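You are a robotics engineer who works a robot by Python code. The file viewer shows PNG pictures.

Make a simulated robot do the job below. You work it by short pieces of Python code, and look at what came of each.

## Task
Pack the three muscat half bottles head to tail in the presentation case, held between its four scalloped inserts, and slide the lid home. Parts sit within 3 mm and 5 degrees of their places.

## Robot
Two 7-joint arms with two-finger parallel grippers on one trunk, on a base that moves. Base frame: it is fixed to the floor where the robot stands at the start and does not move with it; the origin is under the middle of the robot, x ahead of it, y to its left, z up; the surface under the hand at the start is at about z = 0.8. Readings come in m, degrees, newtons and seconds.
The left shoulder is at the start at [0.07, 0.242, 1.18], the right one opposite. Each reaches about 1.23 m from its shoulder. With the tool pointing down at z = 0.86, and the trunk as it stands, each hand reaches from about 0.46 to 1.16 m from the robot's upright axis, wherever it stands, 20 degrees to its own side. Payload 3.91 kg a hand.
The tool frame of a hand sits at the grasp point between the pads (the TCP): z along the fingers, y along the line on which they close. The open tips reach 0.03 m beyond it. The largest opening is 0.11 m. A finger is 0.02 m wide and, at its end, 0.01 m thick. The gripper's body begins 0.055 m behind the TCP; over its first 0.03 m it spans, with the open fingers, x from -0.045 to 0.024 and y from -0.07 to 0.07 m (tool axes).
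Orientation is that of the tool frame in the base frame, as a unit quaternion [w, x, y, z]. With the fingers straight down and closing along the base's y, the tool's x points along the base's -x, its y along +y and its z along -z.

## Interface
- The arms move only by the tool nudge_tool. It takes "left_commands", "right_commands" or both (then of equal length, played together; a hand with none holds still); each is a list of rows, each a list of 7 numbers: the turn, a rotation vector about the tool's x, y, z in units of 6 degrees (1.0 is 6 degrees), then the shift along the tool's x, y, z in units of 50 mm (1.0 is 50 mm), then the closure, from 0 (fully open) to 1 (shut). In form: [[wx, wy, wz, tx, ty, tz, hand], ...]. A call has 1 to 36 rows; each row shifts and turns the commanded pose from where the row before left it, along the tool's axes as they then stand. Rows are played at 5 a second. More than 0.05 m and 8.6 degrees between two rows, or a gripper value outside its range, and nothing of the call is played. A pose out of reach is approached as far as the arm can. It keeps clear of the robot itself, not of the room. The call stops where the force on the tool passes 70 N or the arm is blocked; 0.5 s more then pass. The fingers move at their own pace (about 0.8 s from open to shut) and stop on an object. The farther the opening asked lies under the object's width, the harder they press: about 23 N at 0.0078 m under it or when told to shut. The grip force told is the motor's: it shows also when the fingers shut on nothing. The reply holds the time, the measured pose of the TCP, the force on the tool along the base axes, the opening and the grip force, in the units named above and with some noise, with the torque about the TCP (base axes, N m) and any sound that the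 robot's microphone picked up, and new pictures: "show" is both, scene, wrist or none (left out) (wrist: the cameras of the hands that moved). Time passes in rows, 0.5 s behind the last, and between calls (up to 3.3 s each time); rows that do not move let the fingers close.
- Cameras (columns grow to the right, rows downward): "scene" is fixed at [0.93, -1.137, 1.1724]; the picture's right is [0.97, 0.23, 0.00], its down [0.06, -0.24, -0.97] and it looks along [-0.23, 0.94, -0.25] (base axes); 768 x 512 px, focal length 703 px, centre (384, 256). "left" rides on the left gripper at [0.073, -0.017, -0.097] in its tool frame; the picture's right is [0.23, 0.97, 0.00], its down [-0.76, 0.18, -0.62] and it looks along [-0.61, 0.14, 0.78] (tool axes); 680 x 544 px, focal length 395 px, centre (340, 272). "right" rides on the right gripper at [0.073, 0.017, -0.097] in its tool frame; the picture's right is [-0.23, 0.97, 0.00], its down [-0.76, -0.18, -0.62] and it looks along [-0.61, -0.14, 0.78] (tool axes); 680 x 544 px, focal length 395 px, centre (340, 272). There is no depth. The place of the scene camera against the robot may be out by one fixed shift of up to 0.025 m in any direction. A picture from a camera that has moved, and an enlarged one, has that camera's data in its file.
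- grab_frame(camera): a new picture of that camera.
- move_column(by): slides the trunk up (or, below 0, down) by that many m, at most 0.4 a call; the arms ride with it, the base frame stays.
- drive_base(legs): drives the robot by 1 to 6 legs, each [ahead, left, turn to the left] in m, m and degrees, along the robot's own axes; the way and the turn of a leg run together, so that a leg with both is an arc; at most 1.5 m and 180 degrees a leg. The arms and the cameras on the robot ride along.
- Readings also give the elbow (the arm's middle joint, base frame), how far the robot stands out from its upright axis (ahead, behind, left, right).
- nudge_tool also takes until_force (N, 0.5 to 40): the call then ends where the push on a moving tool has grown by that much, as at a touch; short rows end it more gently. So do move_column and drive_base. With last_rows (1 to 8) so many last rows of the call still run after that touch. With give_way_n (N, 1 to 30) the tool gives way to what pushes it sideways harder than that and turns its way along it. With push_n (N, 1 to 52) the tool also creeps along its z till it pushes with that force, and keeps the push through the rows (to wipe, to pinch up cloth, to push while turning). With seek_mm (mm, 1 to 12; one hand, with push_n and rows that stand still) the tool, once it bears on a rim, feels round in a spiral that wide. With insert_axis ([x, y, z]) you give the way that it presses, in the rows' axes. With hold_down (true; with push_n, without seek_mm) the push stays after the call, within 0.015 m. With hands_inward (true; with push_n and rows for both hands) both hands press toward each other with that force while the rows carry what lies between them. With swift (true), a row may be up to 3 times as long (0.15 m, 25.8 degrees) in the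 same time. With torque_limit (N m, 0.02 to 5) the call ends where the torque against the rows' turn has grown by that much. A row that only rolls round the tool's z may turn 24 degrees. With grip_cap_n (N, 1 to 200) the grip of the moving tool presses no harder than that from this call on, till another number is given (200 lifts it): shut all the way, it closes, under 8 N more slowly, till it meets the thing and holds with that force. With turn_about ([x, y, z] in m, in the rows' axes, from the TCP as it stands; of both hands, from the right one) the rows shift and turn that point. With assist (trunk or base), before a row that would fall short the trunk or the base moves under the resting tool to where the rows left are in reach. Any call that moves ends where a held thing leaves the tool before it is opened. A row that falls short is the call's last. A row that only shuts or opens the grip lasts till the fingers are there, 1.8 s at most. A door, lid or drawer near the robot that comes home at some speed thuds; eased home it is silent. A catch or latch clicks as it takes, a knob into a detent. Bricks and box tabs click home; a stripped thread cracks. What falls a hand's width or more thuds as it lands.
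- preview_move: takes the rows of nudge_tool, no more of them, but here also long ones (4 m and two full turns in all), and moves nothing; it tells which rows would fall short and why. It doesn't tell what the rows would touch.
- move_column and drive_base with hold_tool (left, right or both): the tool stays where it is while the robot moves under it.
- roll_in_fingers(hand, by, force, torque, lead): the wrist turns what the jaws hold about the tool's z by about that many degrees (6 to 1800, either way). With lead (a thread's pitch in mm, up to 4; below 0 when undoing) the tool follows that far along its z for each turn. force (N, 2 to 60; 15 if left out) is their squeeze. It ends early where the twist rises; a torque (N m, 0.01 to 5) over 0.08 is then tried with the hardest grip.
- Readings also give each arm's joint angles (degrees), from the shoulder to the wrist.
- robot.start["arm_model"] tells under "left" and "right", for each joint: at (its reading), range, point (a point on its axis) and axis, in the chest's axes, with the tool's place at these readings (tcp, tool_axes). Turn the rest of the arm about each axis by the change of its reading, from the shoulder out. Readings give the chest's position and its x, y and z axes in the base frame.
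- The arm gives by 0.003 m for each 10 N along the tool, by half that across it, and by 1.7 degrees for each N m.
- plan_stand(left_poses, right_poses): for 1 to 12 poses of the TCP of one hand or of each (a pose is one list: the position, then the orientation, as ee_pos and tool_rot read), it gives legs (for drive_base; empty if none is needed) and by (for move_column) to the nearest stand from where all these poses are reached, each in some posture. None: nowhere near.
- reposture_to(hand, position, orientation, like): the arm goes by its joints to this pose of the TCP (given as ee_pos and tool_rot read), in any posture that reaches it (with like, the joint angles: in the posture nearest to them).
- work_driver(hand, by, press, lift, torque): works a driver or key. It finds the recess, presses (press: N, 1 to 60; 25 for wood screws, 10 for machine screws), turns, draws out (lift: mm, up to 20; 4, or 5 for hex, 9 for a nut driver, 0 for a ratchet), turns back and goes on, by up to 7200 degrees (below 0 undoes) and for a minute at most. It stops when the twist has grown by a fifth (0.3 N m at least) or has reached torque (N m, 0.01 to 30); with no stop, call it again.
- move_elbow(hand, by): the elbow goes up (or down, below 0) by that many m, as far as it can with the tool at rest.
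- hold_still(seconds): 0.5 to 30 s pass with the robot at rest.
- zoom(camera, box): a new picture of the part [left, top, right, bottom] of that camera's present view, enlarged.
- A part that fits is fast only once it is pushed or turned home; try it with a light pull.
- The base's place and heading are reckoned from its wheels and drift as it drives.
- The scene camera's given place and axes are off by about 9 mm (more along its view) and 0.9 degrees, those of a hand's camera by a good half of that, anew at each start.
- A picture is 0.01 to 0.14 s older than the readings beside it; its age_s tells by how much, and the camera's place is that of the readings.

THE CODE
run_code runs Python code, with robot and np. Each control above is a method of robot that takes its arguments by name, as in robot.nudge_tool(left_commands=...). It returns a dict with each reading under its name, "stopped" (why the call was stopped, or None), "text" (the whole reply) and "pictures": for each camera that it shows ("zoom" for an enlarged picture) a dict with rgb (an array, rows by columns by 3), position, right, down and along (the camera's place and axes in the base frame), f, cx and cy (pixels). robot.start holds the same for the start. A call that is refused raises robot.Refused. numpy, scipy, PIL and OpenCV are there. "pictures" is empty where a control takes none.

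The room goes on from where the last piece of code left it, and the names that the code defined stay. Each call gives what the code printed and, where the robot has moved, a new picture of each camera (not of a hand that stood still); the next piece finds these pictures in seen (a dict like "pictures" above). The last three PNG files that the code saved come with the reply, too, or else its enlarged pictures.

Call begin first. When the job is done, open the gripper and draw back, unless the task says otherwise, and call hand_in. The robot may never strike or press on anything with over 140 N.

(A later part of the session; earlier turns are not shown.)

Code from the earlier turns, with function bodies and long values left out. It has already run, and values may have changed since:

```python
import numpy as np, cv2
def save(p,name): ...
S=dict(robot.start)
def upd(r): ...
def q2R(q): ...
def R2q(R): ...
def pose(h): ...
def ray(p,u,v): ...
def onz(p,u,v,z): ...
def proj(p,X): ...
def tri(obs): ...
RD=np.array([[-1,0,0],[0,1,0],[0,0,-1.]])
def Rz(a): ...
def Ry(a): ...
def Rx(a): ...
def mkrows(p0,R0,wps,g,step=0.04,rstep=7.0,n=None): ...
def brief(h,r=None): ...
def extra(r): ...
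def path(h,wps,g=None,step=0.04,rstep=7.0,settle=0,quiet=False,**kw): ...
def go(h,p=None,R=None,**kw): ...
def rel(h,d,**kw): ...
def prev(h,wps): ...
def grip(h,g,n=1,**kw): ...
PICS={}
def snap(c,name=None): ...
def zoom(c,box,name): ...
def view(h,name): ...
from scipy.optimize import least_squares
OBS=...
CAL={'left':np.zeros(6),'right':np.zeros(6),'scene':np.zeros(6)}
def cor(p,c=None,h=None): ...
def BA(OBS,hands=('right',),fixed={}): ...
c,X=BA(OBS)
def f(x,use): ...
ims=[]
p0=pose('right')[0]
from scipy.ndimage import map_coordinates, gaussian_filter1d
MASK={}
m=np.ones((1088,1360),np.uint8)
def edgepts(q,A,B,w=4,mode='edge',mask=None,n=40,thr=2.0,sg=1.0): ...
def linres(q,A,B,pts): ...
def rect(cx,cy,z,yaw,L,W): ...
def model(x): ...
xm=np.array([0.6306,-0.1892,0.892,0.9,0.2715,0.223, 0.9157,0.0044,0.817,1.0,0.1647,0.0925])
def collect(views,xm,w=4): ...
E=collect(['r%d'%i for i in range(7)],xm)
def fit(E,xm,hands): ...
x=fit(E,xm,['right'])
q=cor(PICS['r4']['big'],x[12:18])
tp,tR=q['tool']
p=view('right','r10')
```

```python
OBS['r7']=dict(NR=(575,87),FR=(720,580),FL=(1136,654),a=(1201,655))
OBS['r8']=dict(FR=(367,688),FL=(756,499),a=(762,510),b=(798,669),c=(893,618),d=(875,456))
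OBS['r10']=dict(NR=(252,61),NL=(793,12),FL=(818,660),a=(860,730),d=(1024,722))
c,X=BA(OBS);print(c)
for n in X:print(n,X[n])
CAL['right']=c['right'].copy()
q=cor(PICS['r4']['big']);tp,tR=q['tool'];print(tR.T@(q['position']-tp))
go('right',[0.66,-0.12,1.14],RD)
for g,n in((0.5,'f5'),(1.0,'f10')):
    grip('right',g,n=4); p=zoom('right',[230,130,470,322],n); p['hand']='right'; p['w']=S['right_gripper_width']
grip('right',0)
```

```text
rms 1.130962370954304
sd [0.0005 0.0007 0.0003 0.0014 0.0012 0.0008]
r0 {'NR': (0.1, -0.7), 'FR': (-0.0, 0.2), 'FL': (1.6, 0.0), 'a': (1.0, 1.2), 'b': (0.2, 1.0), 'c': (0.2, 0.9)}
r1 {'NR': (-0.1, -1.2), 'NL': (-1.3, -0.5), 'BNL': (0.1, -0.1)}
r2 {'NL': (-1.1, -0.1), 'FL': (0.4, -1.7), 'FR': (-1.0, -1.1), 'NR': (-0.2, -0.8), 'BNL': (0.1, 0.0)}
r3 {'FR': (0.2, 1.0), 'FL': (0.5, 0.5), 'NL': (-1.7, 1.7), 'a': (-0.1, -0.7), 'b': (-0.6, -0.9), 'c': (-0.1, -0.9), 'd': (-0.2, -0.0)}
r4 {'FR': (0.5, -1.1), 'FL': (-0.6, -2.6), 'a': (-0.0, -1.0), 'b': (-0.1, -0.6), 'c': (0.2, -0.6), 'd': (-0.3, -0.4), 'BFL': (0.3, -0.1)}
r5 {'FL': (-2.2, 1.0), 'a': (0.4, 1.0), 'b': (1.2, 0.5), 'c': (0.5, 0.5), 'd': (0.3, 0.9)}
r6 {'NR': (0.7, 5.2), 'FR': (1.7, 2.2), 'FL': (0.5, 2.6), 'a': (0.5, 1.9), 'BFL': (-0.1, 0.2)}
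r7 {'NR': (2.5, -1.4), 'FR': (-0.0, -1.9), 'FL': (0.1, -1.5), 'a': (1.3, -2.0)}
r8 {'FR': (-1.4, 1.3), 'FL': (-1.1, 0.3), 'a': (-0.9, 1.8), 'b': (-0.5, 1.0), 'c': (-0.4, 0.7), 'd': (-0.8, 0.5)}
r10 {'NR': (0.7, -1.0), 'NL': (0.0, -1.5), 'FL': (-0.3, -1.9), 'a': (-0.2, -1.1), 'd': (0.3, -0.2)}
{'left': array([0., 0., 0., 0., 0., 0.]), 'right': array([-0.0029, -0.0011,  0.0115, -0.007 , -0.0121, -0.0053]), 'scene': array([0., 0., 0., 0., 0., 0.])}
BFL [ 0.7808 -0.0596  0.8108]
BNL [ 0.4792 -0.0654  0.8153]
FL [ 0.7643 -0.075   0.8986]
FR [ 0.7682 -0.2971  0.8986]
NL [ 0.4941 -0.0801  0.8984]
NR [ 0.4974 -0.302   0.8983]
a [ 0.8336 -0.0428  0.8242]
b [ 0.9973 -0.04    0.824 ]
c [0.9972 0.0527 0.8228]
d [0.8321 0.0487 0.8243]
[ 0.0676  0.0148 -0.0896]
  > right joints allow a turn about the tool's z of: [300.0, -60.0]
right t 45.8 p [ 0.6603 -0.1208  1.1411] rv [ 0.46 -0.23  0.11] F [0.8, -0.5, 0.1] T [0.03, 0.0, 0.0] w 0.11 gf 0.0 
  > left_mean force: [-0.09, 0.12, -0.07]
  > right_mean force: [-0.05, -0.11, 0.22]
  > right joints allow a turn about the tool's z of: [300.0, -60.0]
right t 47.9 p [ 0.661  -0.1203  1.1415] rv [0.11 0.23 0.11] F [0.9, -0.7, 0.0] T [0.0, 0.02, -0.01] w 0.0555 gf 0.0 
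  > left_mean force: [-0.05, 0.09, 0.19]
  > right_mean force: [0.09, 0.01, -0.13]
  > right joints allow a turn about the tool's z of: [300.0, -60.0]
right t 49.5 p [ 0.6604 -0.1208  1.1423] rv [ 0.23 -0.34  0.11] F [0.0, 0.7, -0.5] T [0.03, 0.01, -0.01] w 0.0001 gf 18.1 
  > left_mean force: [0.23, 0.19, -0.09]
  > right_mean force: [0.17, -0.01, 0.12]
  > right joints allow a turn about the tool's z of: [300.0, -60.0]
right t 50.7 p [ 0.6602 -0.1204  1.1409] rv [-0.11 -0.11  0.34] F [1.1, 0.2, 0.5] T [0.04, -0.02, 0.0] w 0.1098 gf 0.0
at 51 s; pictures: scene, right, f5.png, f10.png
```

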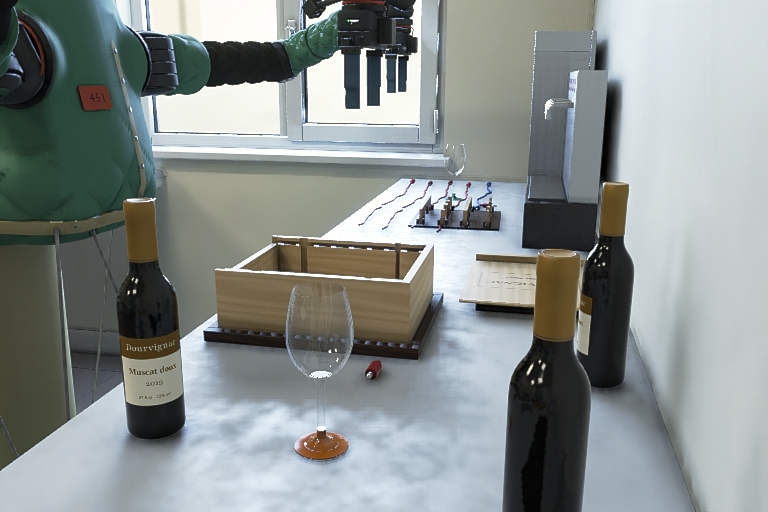

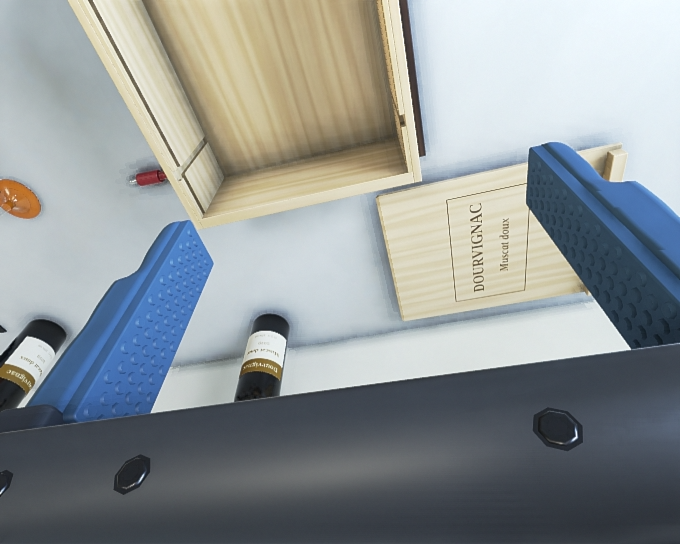

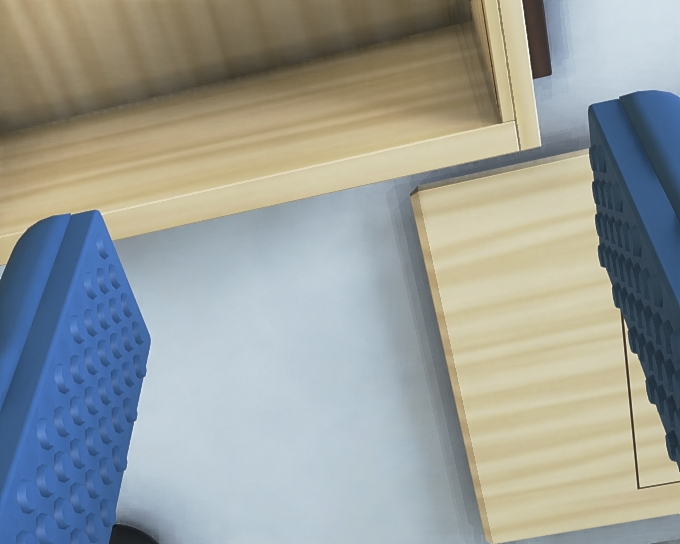

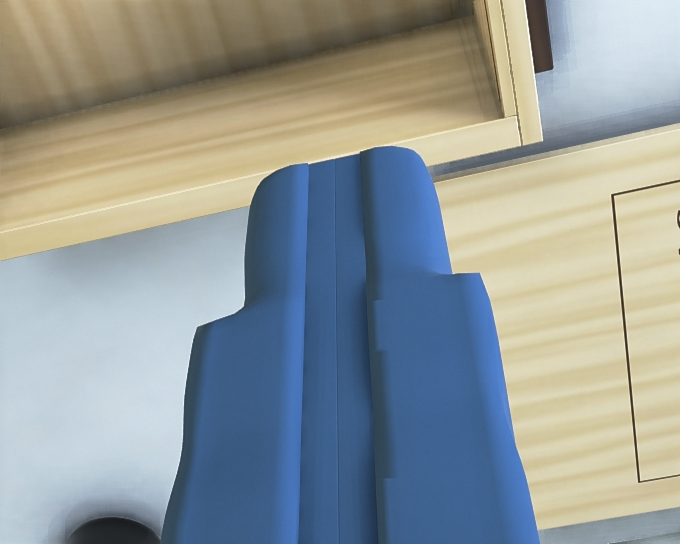

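```python
go('right',[0.66,-0.42,1.22],RD)
go('left',[0.60,0.60,1.02],RD); p=view('left','l0'); save(p['big'],'a.png'); print(S['left_elbow'],S['left_joint angles'])
path('left',[([0.68,0.50,1.02],Rz(45)@RD),([0.69,0.50,1.0],Rz(90)@Ry(5)@RD)]); p=view('left','l1'); save(p['big'],'b.png'); print(S['left_elbow'],S['left_joint angles'])
path('left',[([0.55,0.60,0.98],Rz(-13)@Ry(-10)@RD)]); p=view('left','l2'); save(p['big'],'c.png'); print(S['left_elbow'],S['left_joint angles'])
```

```text
> right joints allow a turn about the tool's z of: [310.0, -30.0]
right t 53.5 p [ 0.6561 -0.4198  1.2187] rv [ 0.11 -0.11 -0.11] F [-0.2, -0.5, -0.1] T [0.03, -0.02, -0.02] w 0.1098 gf 0.0 
  > left joints allow a turn about the tool's z of: [10.0, -320.0]
left t 55.1 p [0.5997 0.6008 1.0224] rv [ 0.   -0.23  0.23] F [0.0, 0.5, -0.9] T [0.03, 0.0, -0.02] w 0.1101 gf 0.1 
[0.1263, 0.7812, 1.1824] [85.0, 87.9, -80.8, 113.6, -88.7, 93.4, -154.2]
  > left joints allow a turn about the tool's z of: [110.0, -230.0]
left t 58.9 p [0.6885 0.498  1.    ] rv [-4.2   4.2  89.69] F [0.1, 0.1, 0.2] T [-0.01, -0.01, -0.02] w 0.1101 gf 0.1 
[0.2414, 0.7579, 1.1686] [81.2, 75.2, -79.0, 108.7, -87.2, 90.0, -57.0]
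  > left joints allow a turn about the tool's z of: [0.0, -340.0]
left t 63.0 p [0.5491 0.5998 0.979 ] rv [ -0.8  -10.   -12.88] F [0.2, 0.0, 0.1] T [0.0, -0.04, -0.03] w 0.1101 gf 0.1 
[0.045, 0.7851, 1.1946] [75.2, 97.0, -77.5, 122.0, -92.2, 77.3, -167.4]
at 64 s; pictures: scene, right, left, a.png, b.png, c.png
```

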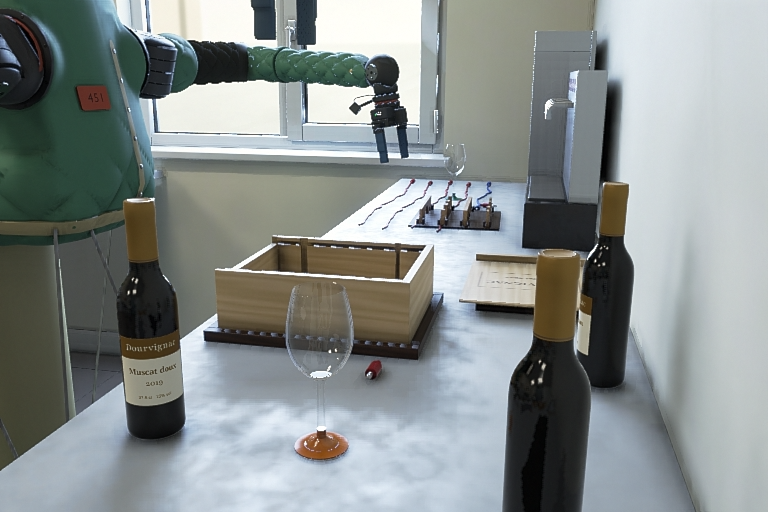

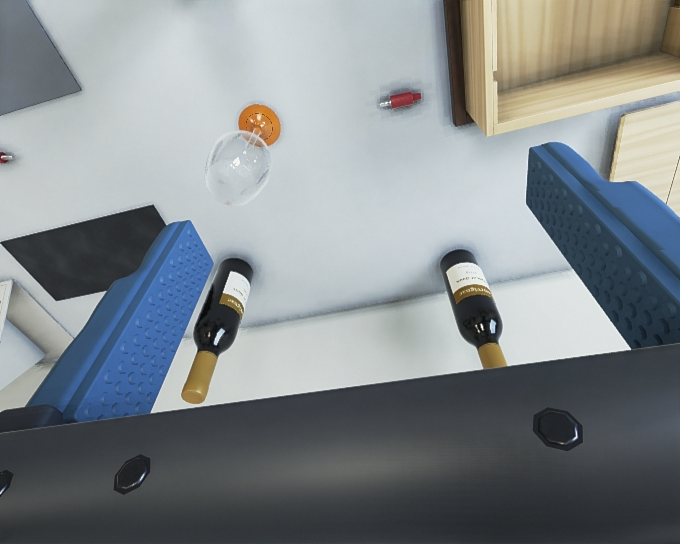

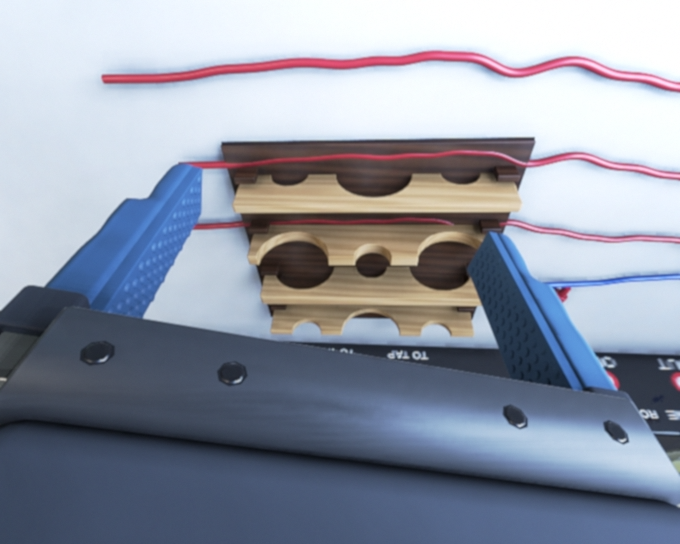

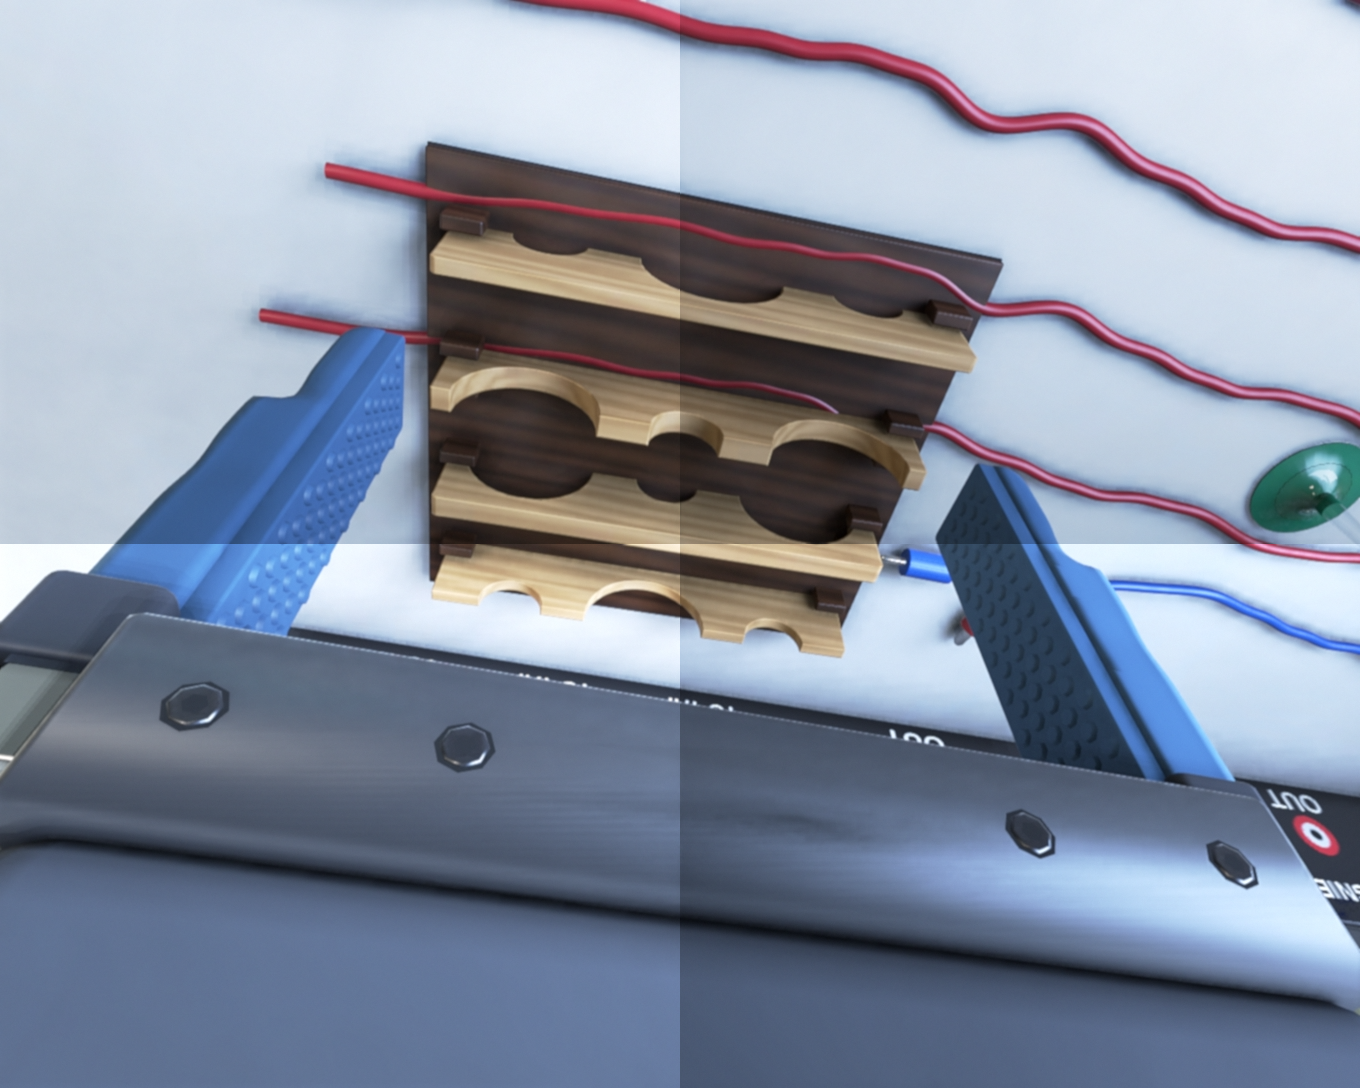

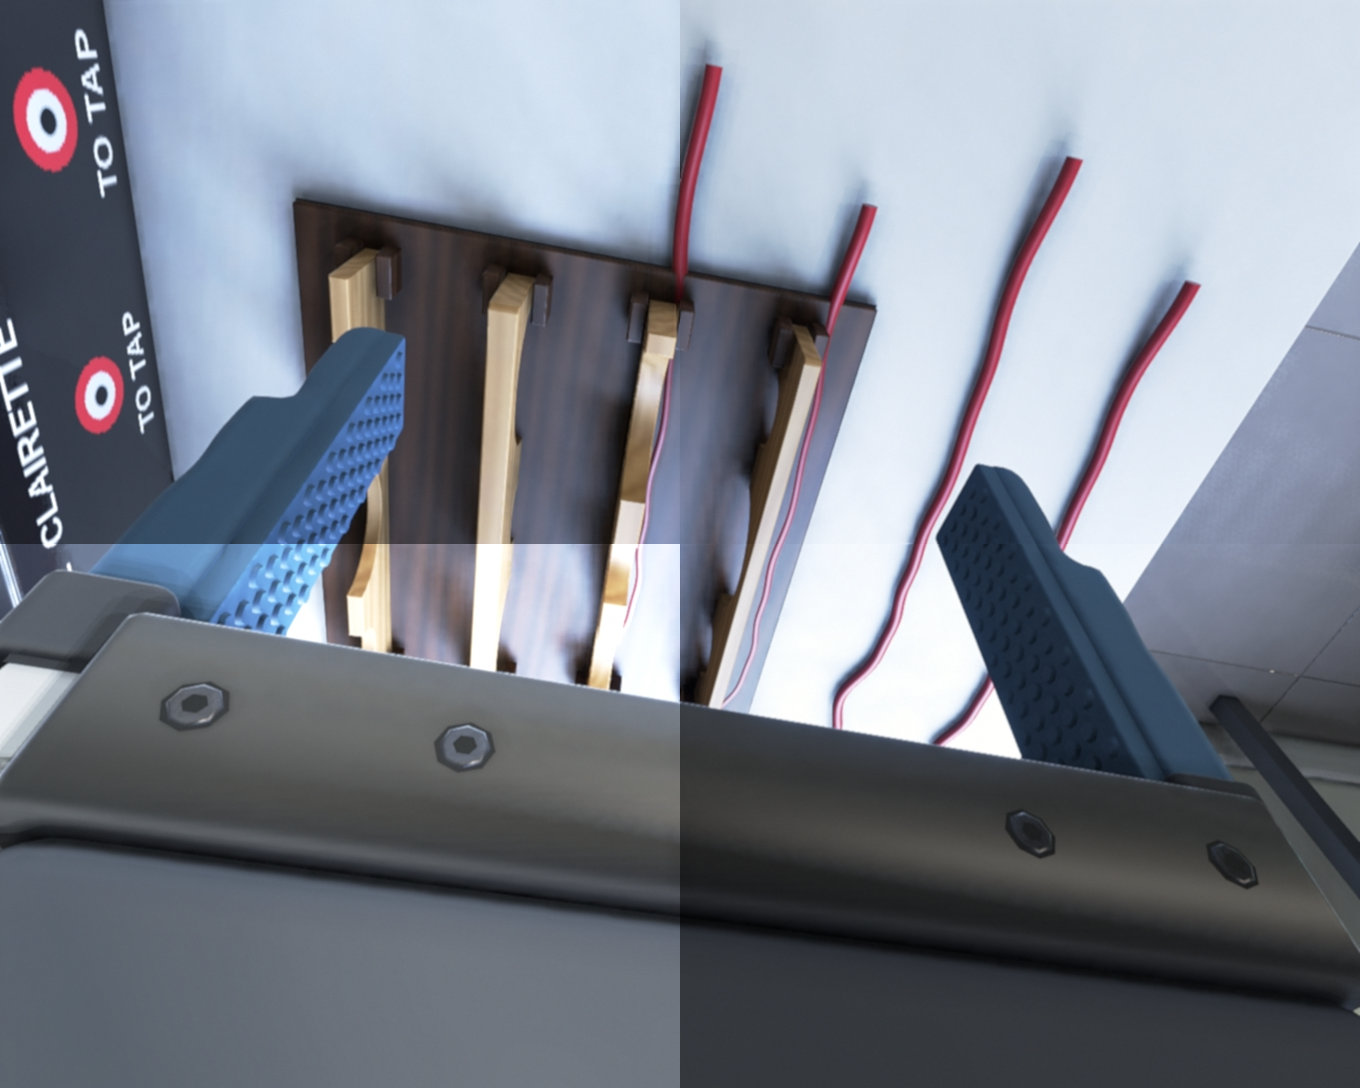

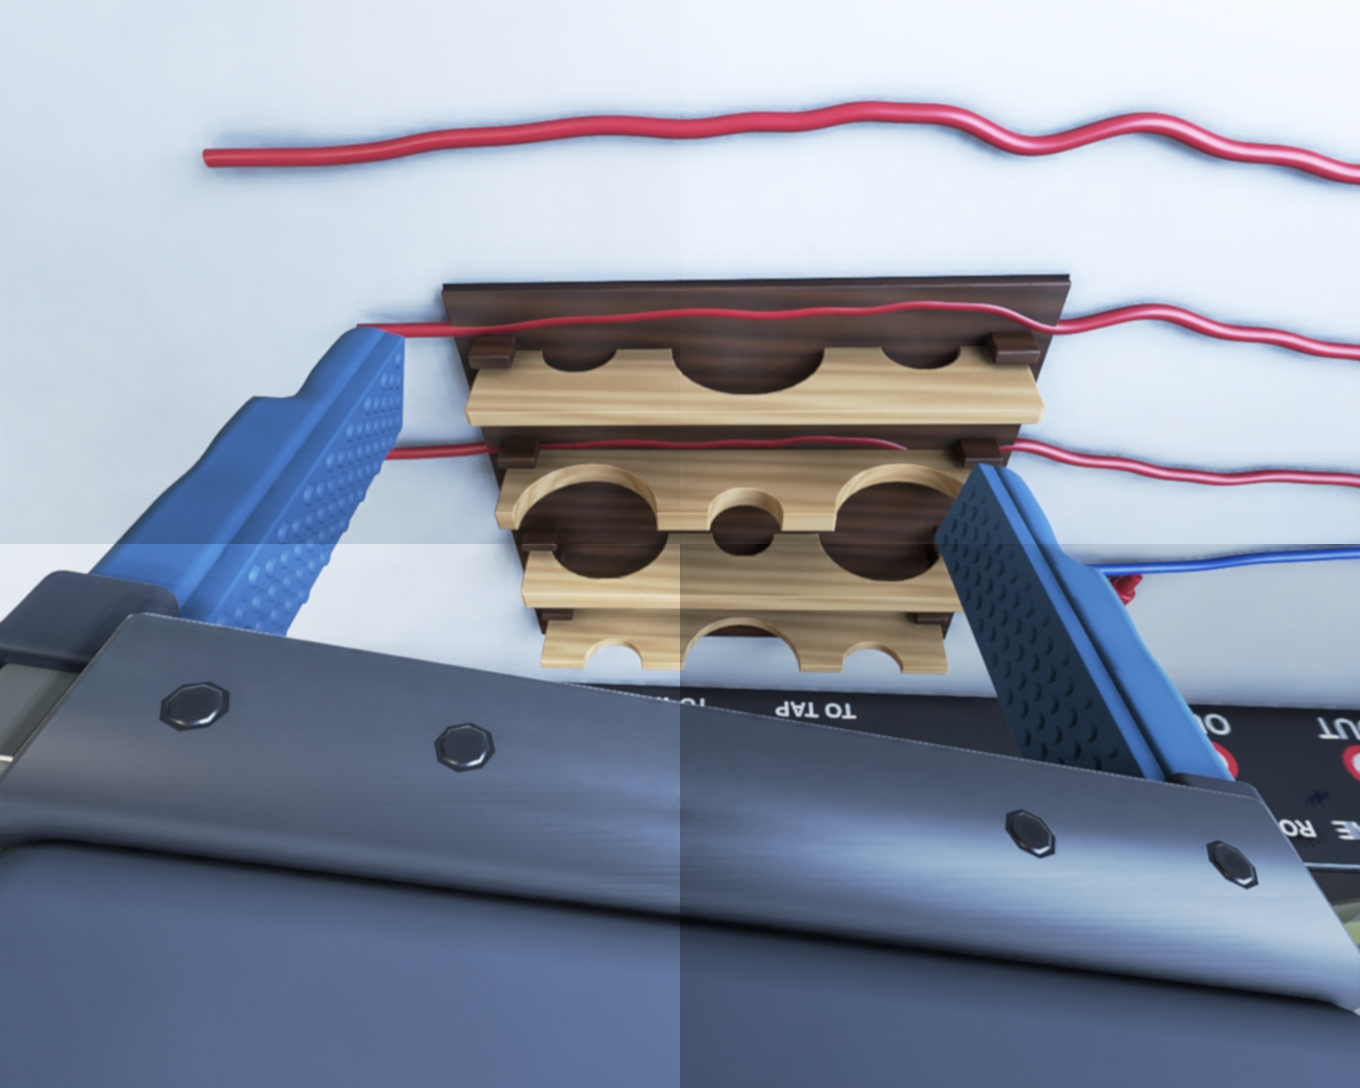

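```python
path('left',[([0.55,0.55,1.12],RD),([0.56,-0.12,1.14],RD)]); p=view('left','l3'); save(p['big'],'a.png'); print(S['left_elbow'],S['left_joint angles'])
path('left',[([0.62,-0.22,1.12],Rz(80)@Ry(8)@RD)]); p=view('left','l4'); save(p['big'],'b.png'); print(S['left_elbow'],S['left_joint angles'])
path('left',[([0.64,-0.10,1.12],Rz(-10)@Ry(25)@RD)]); p=view('left','l5'); save(p['big'],'c.png'); print(S['left_elbow'],S['left_joint angles'])
```

```text
> left joints allow a turn about the tool's z of: [90.0, -310.0]
left t 68.9 p [ 0.56   -0.1204  1.1381] rv [ 0.23  0.11 -0.23] F [-0.5, 0.0, -0.2] T [-0.01, -0.01, -0.01] w 0.1101 gf 0.1 
[0.5907, 0.3757, 1.2558] [97.4, 18.1, -79.9, 115.7, -78.5, 98.1, -81.3]
  > left joints allow a turn about the tool's z of: [160.0, -230.0]
left t 72.9 p [ 0.6203 -0.2193  1.122 ] rv [-5.73  6.85 79.85] F [0.2, -0.3, -0.1] T [-0.03, -0.02, 0.0] w 0.1101 gf 0.2 
[0.6039, 0.31, 1.2693] [99.0, 11.1, -84.6, 102.9, -79.1, 86.5, -7.4]
  > left joints allow a turn about the tool's z of: [70.0, -320.0]
left t 76.6 p [ 0.6391 -0.1009  1.1191] rv [ 1.97 24.86 -9.94] F [0.2, -0.4, 0.0] T [0.02, 0.02, 0.0] w 0.1101 gf 0.2 
[0.5912, 0.3749, 1.2537] [98.0, 18.1, -86.9, 98.3, -58.2, 101.6, -105.9]
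at 77 s; pictures: scene, left, a.png, b.png, c.png
```

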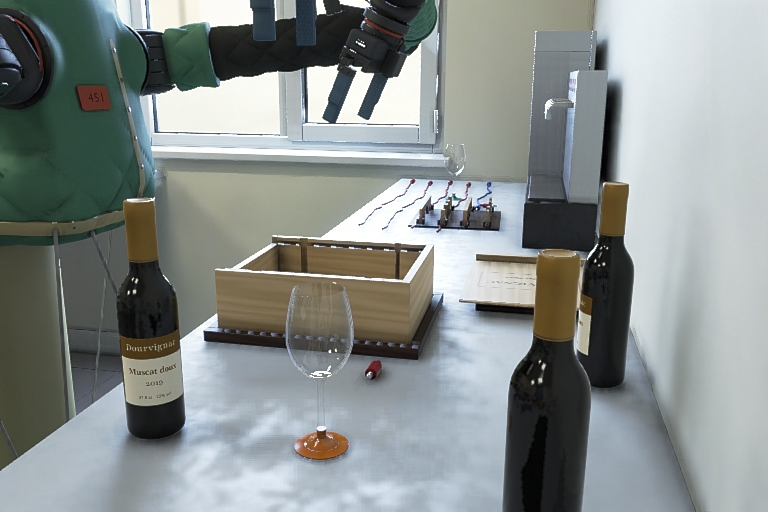

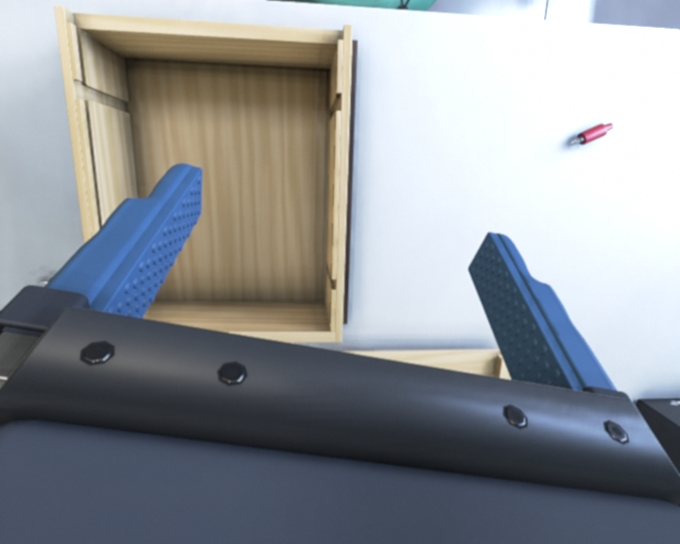

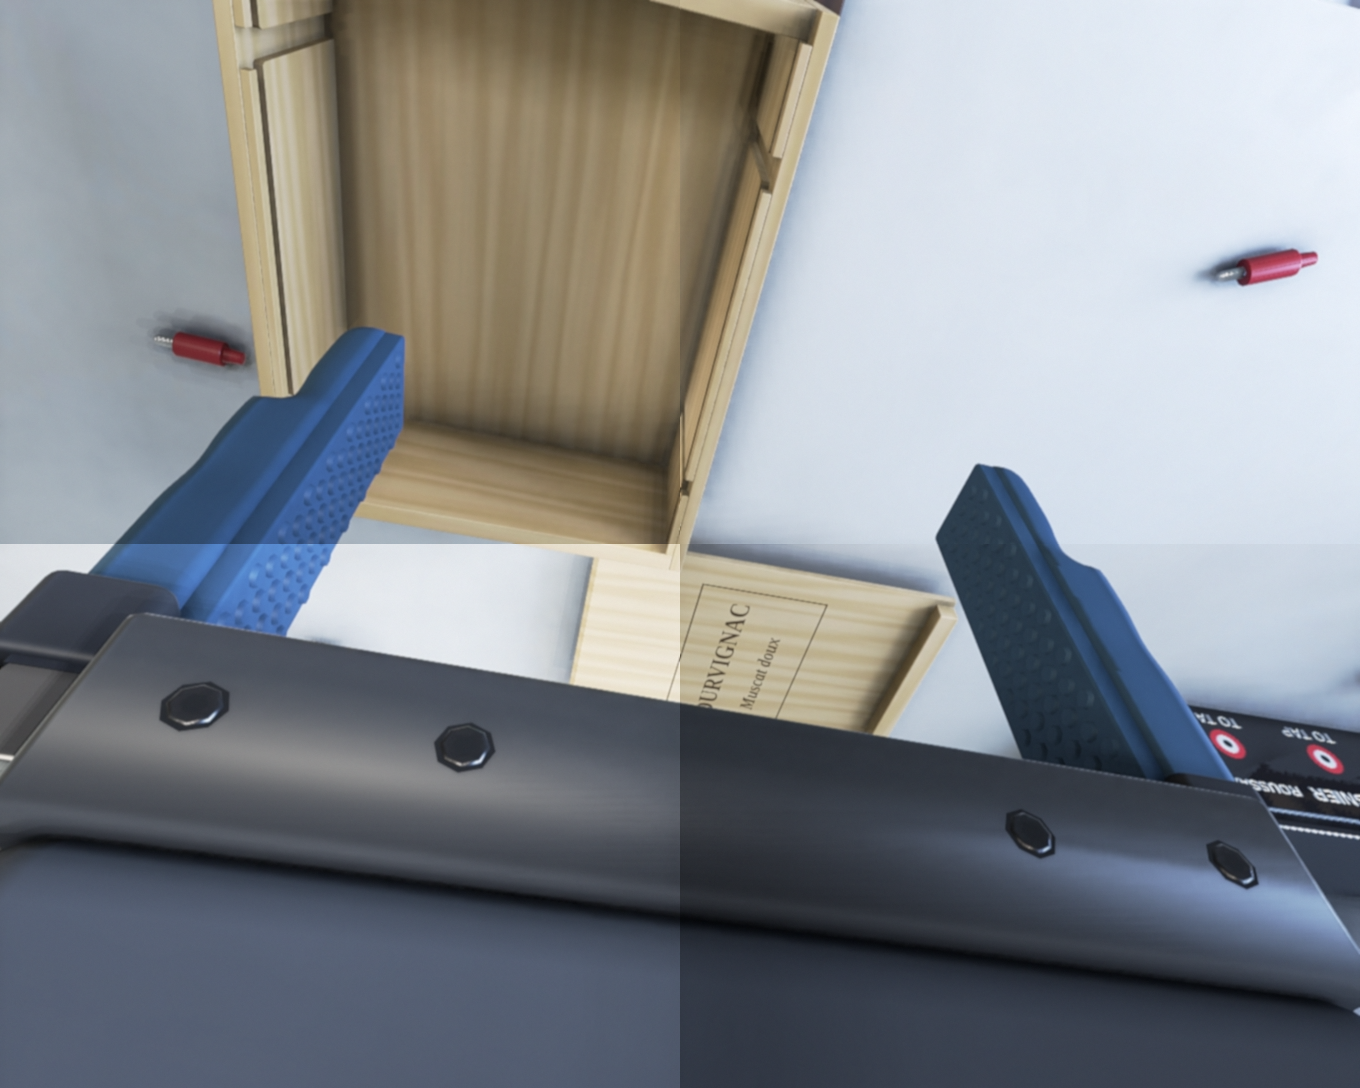

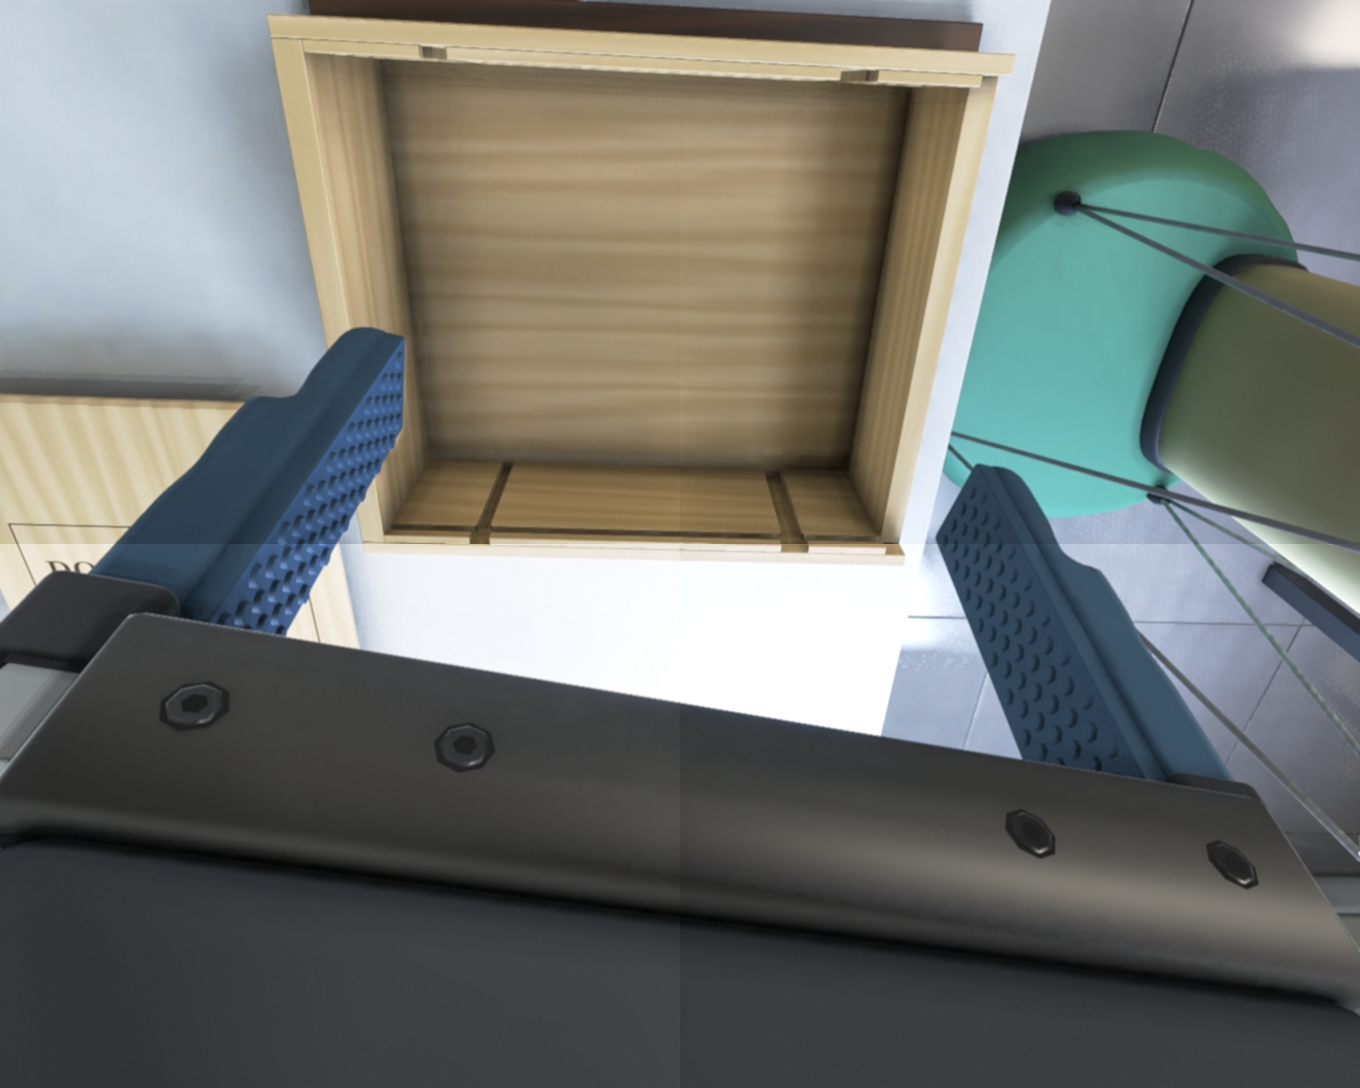

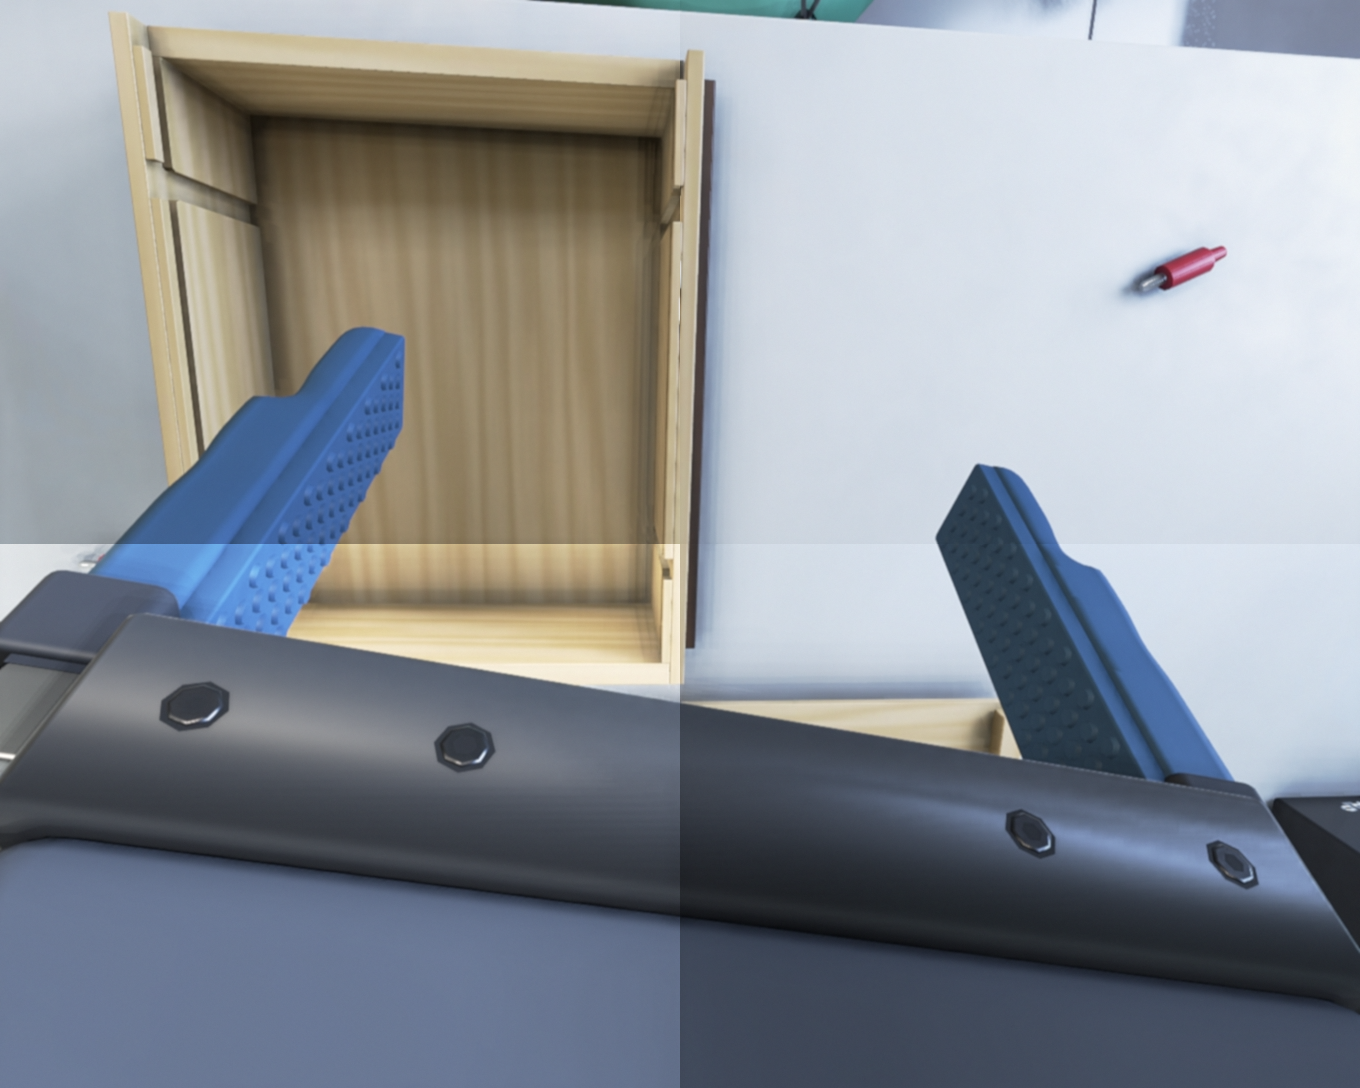

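```python
path('left',[([0.62,-0.05,1.12],Rz(-60)@RD)]); p=view('left','l6'); save(p['big'],'a.png'); print(S['left_elbow'],S['left_joint angles'])
path('left',[([0.62,-0.12,1.14],Rx(25)@RD)]); p=view('left','l7'); save(p['big'],'b.png'); print(S['left_elbow'],S['left_joint angles'])
path('left',[([0.66,-0.12,1.12],Rz(80)@RD),([0.70,-0.16,1.12],Rz(165)@RD)]); p=view('left','l8'); save(p['big'],'c.png'); print(S['left_elbow'],S['left_joint angles'])
```

```text
> left joints allow a turn about the tool's z of: [20.0, -360.0]
left t 79.2 p [ 0.619  -0.0498  1.1209] rv [  0.24   0.   -60.  ] F [-0.6, 0.4, 0.7] T [-0.02, -0.01, 0.03] w 0.1101 gf 0.1 
[0.569, 0.4477, 1.2462] [96.6, 26.1, -81.9, 114.7, -80.5, 97.6, -150.3]
  > left joints allow a turn about the tool's z of: [80.0, -230.0]
left t 82.1 p [ 0.6222 -0.1194  1.1392] rv [24.6  0.   0. ] F [0.5, 0.9, 0.1] T [-0.06, -0.02, 0.01] w 0.1101 gf 0.1 
[0.5527, 0.2918, 1.4263] [117.7, 9.1, -104.2, 102.9, -66.3, 100.4, -92.7]
  > left joints allow a turn about the tool's z of: [240.0, -140.0]
left t 88.0 p [ 0.6999 -0.1596  1.1204] rv [  0.17   0.   165.07] F [0.2, 0.4, 0.1] T [-0.01, -0.02, -0.03] w 0.1101 gf 0.0 
[0.4987, 0.2669, 1.5117] [129.6, 5.9, -122.6, 96.7, -49.7, 64.2, 54.4]
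at 88 s; pictures: scene, left, a.png, b.png, c.png
```

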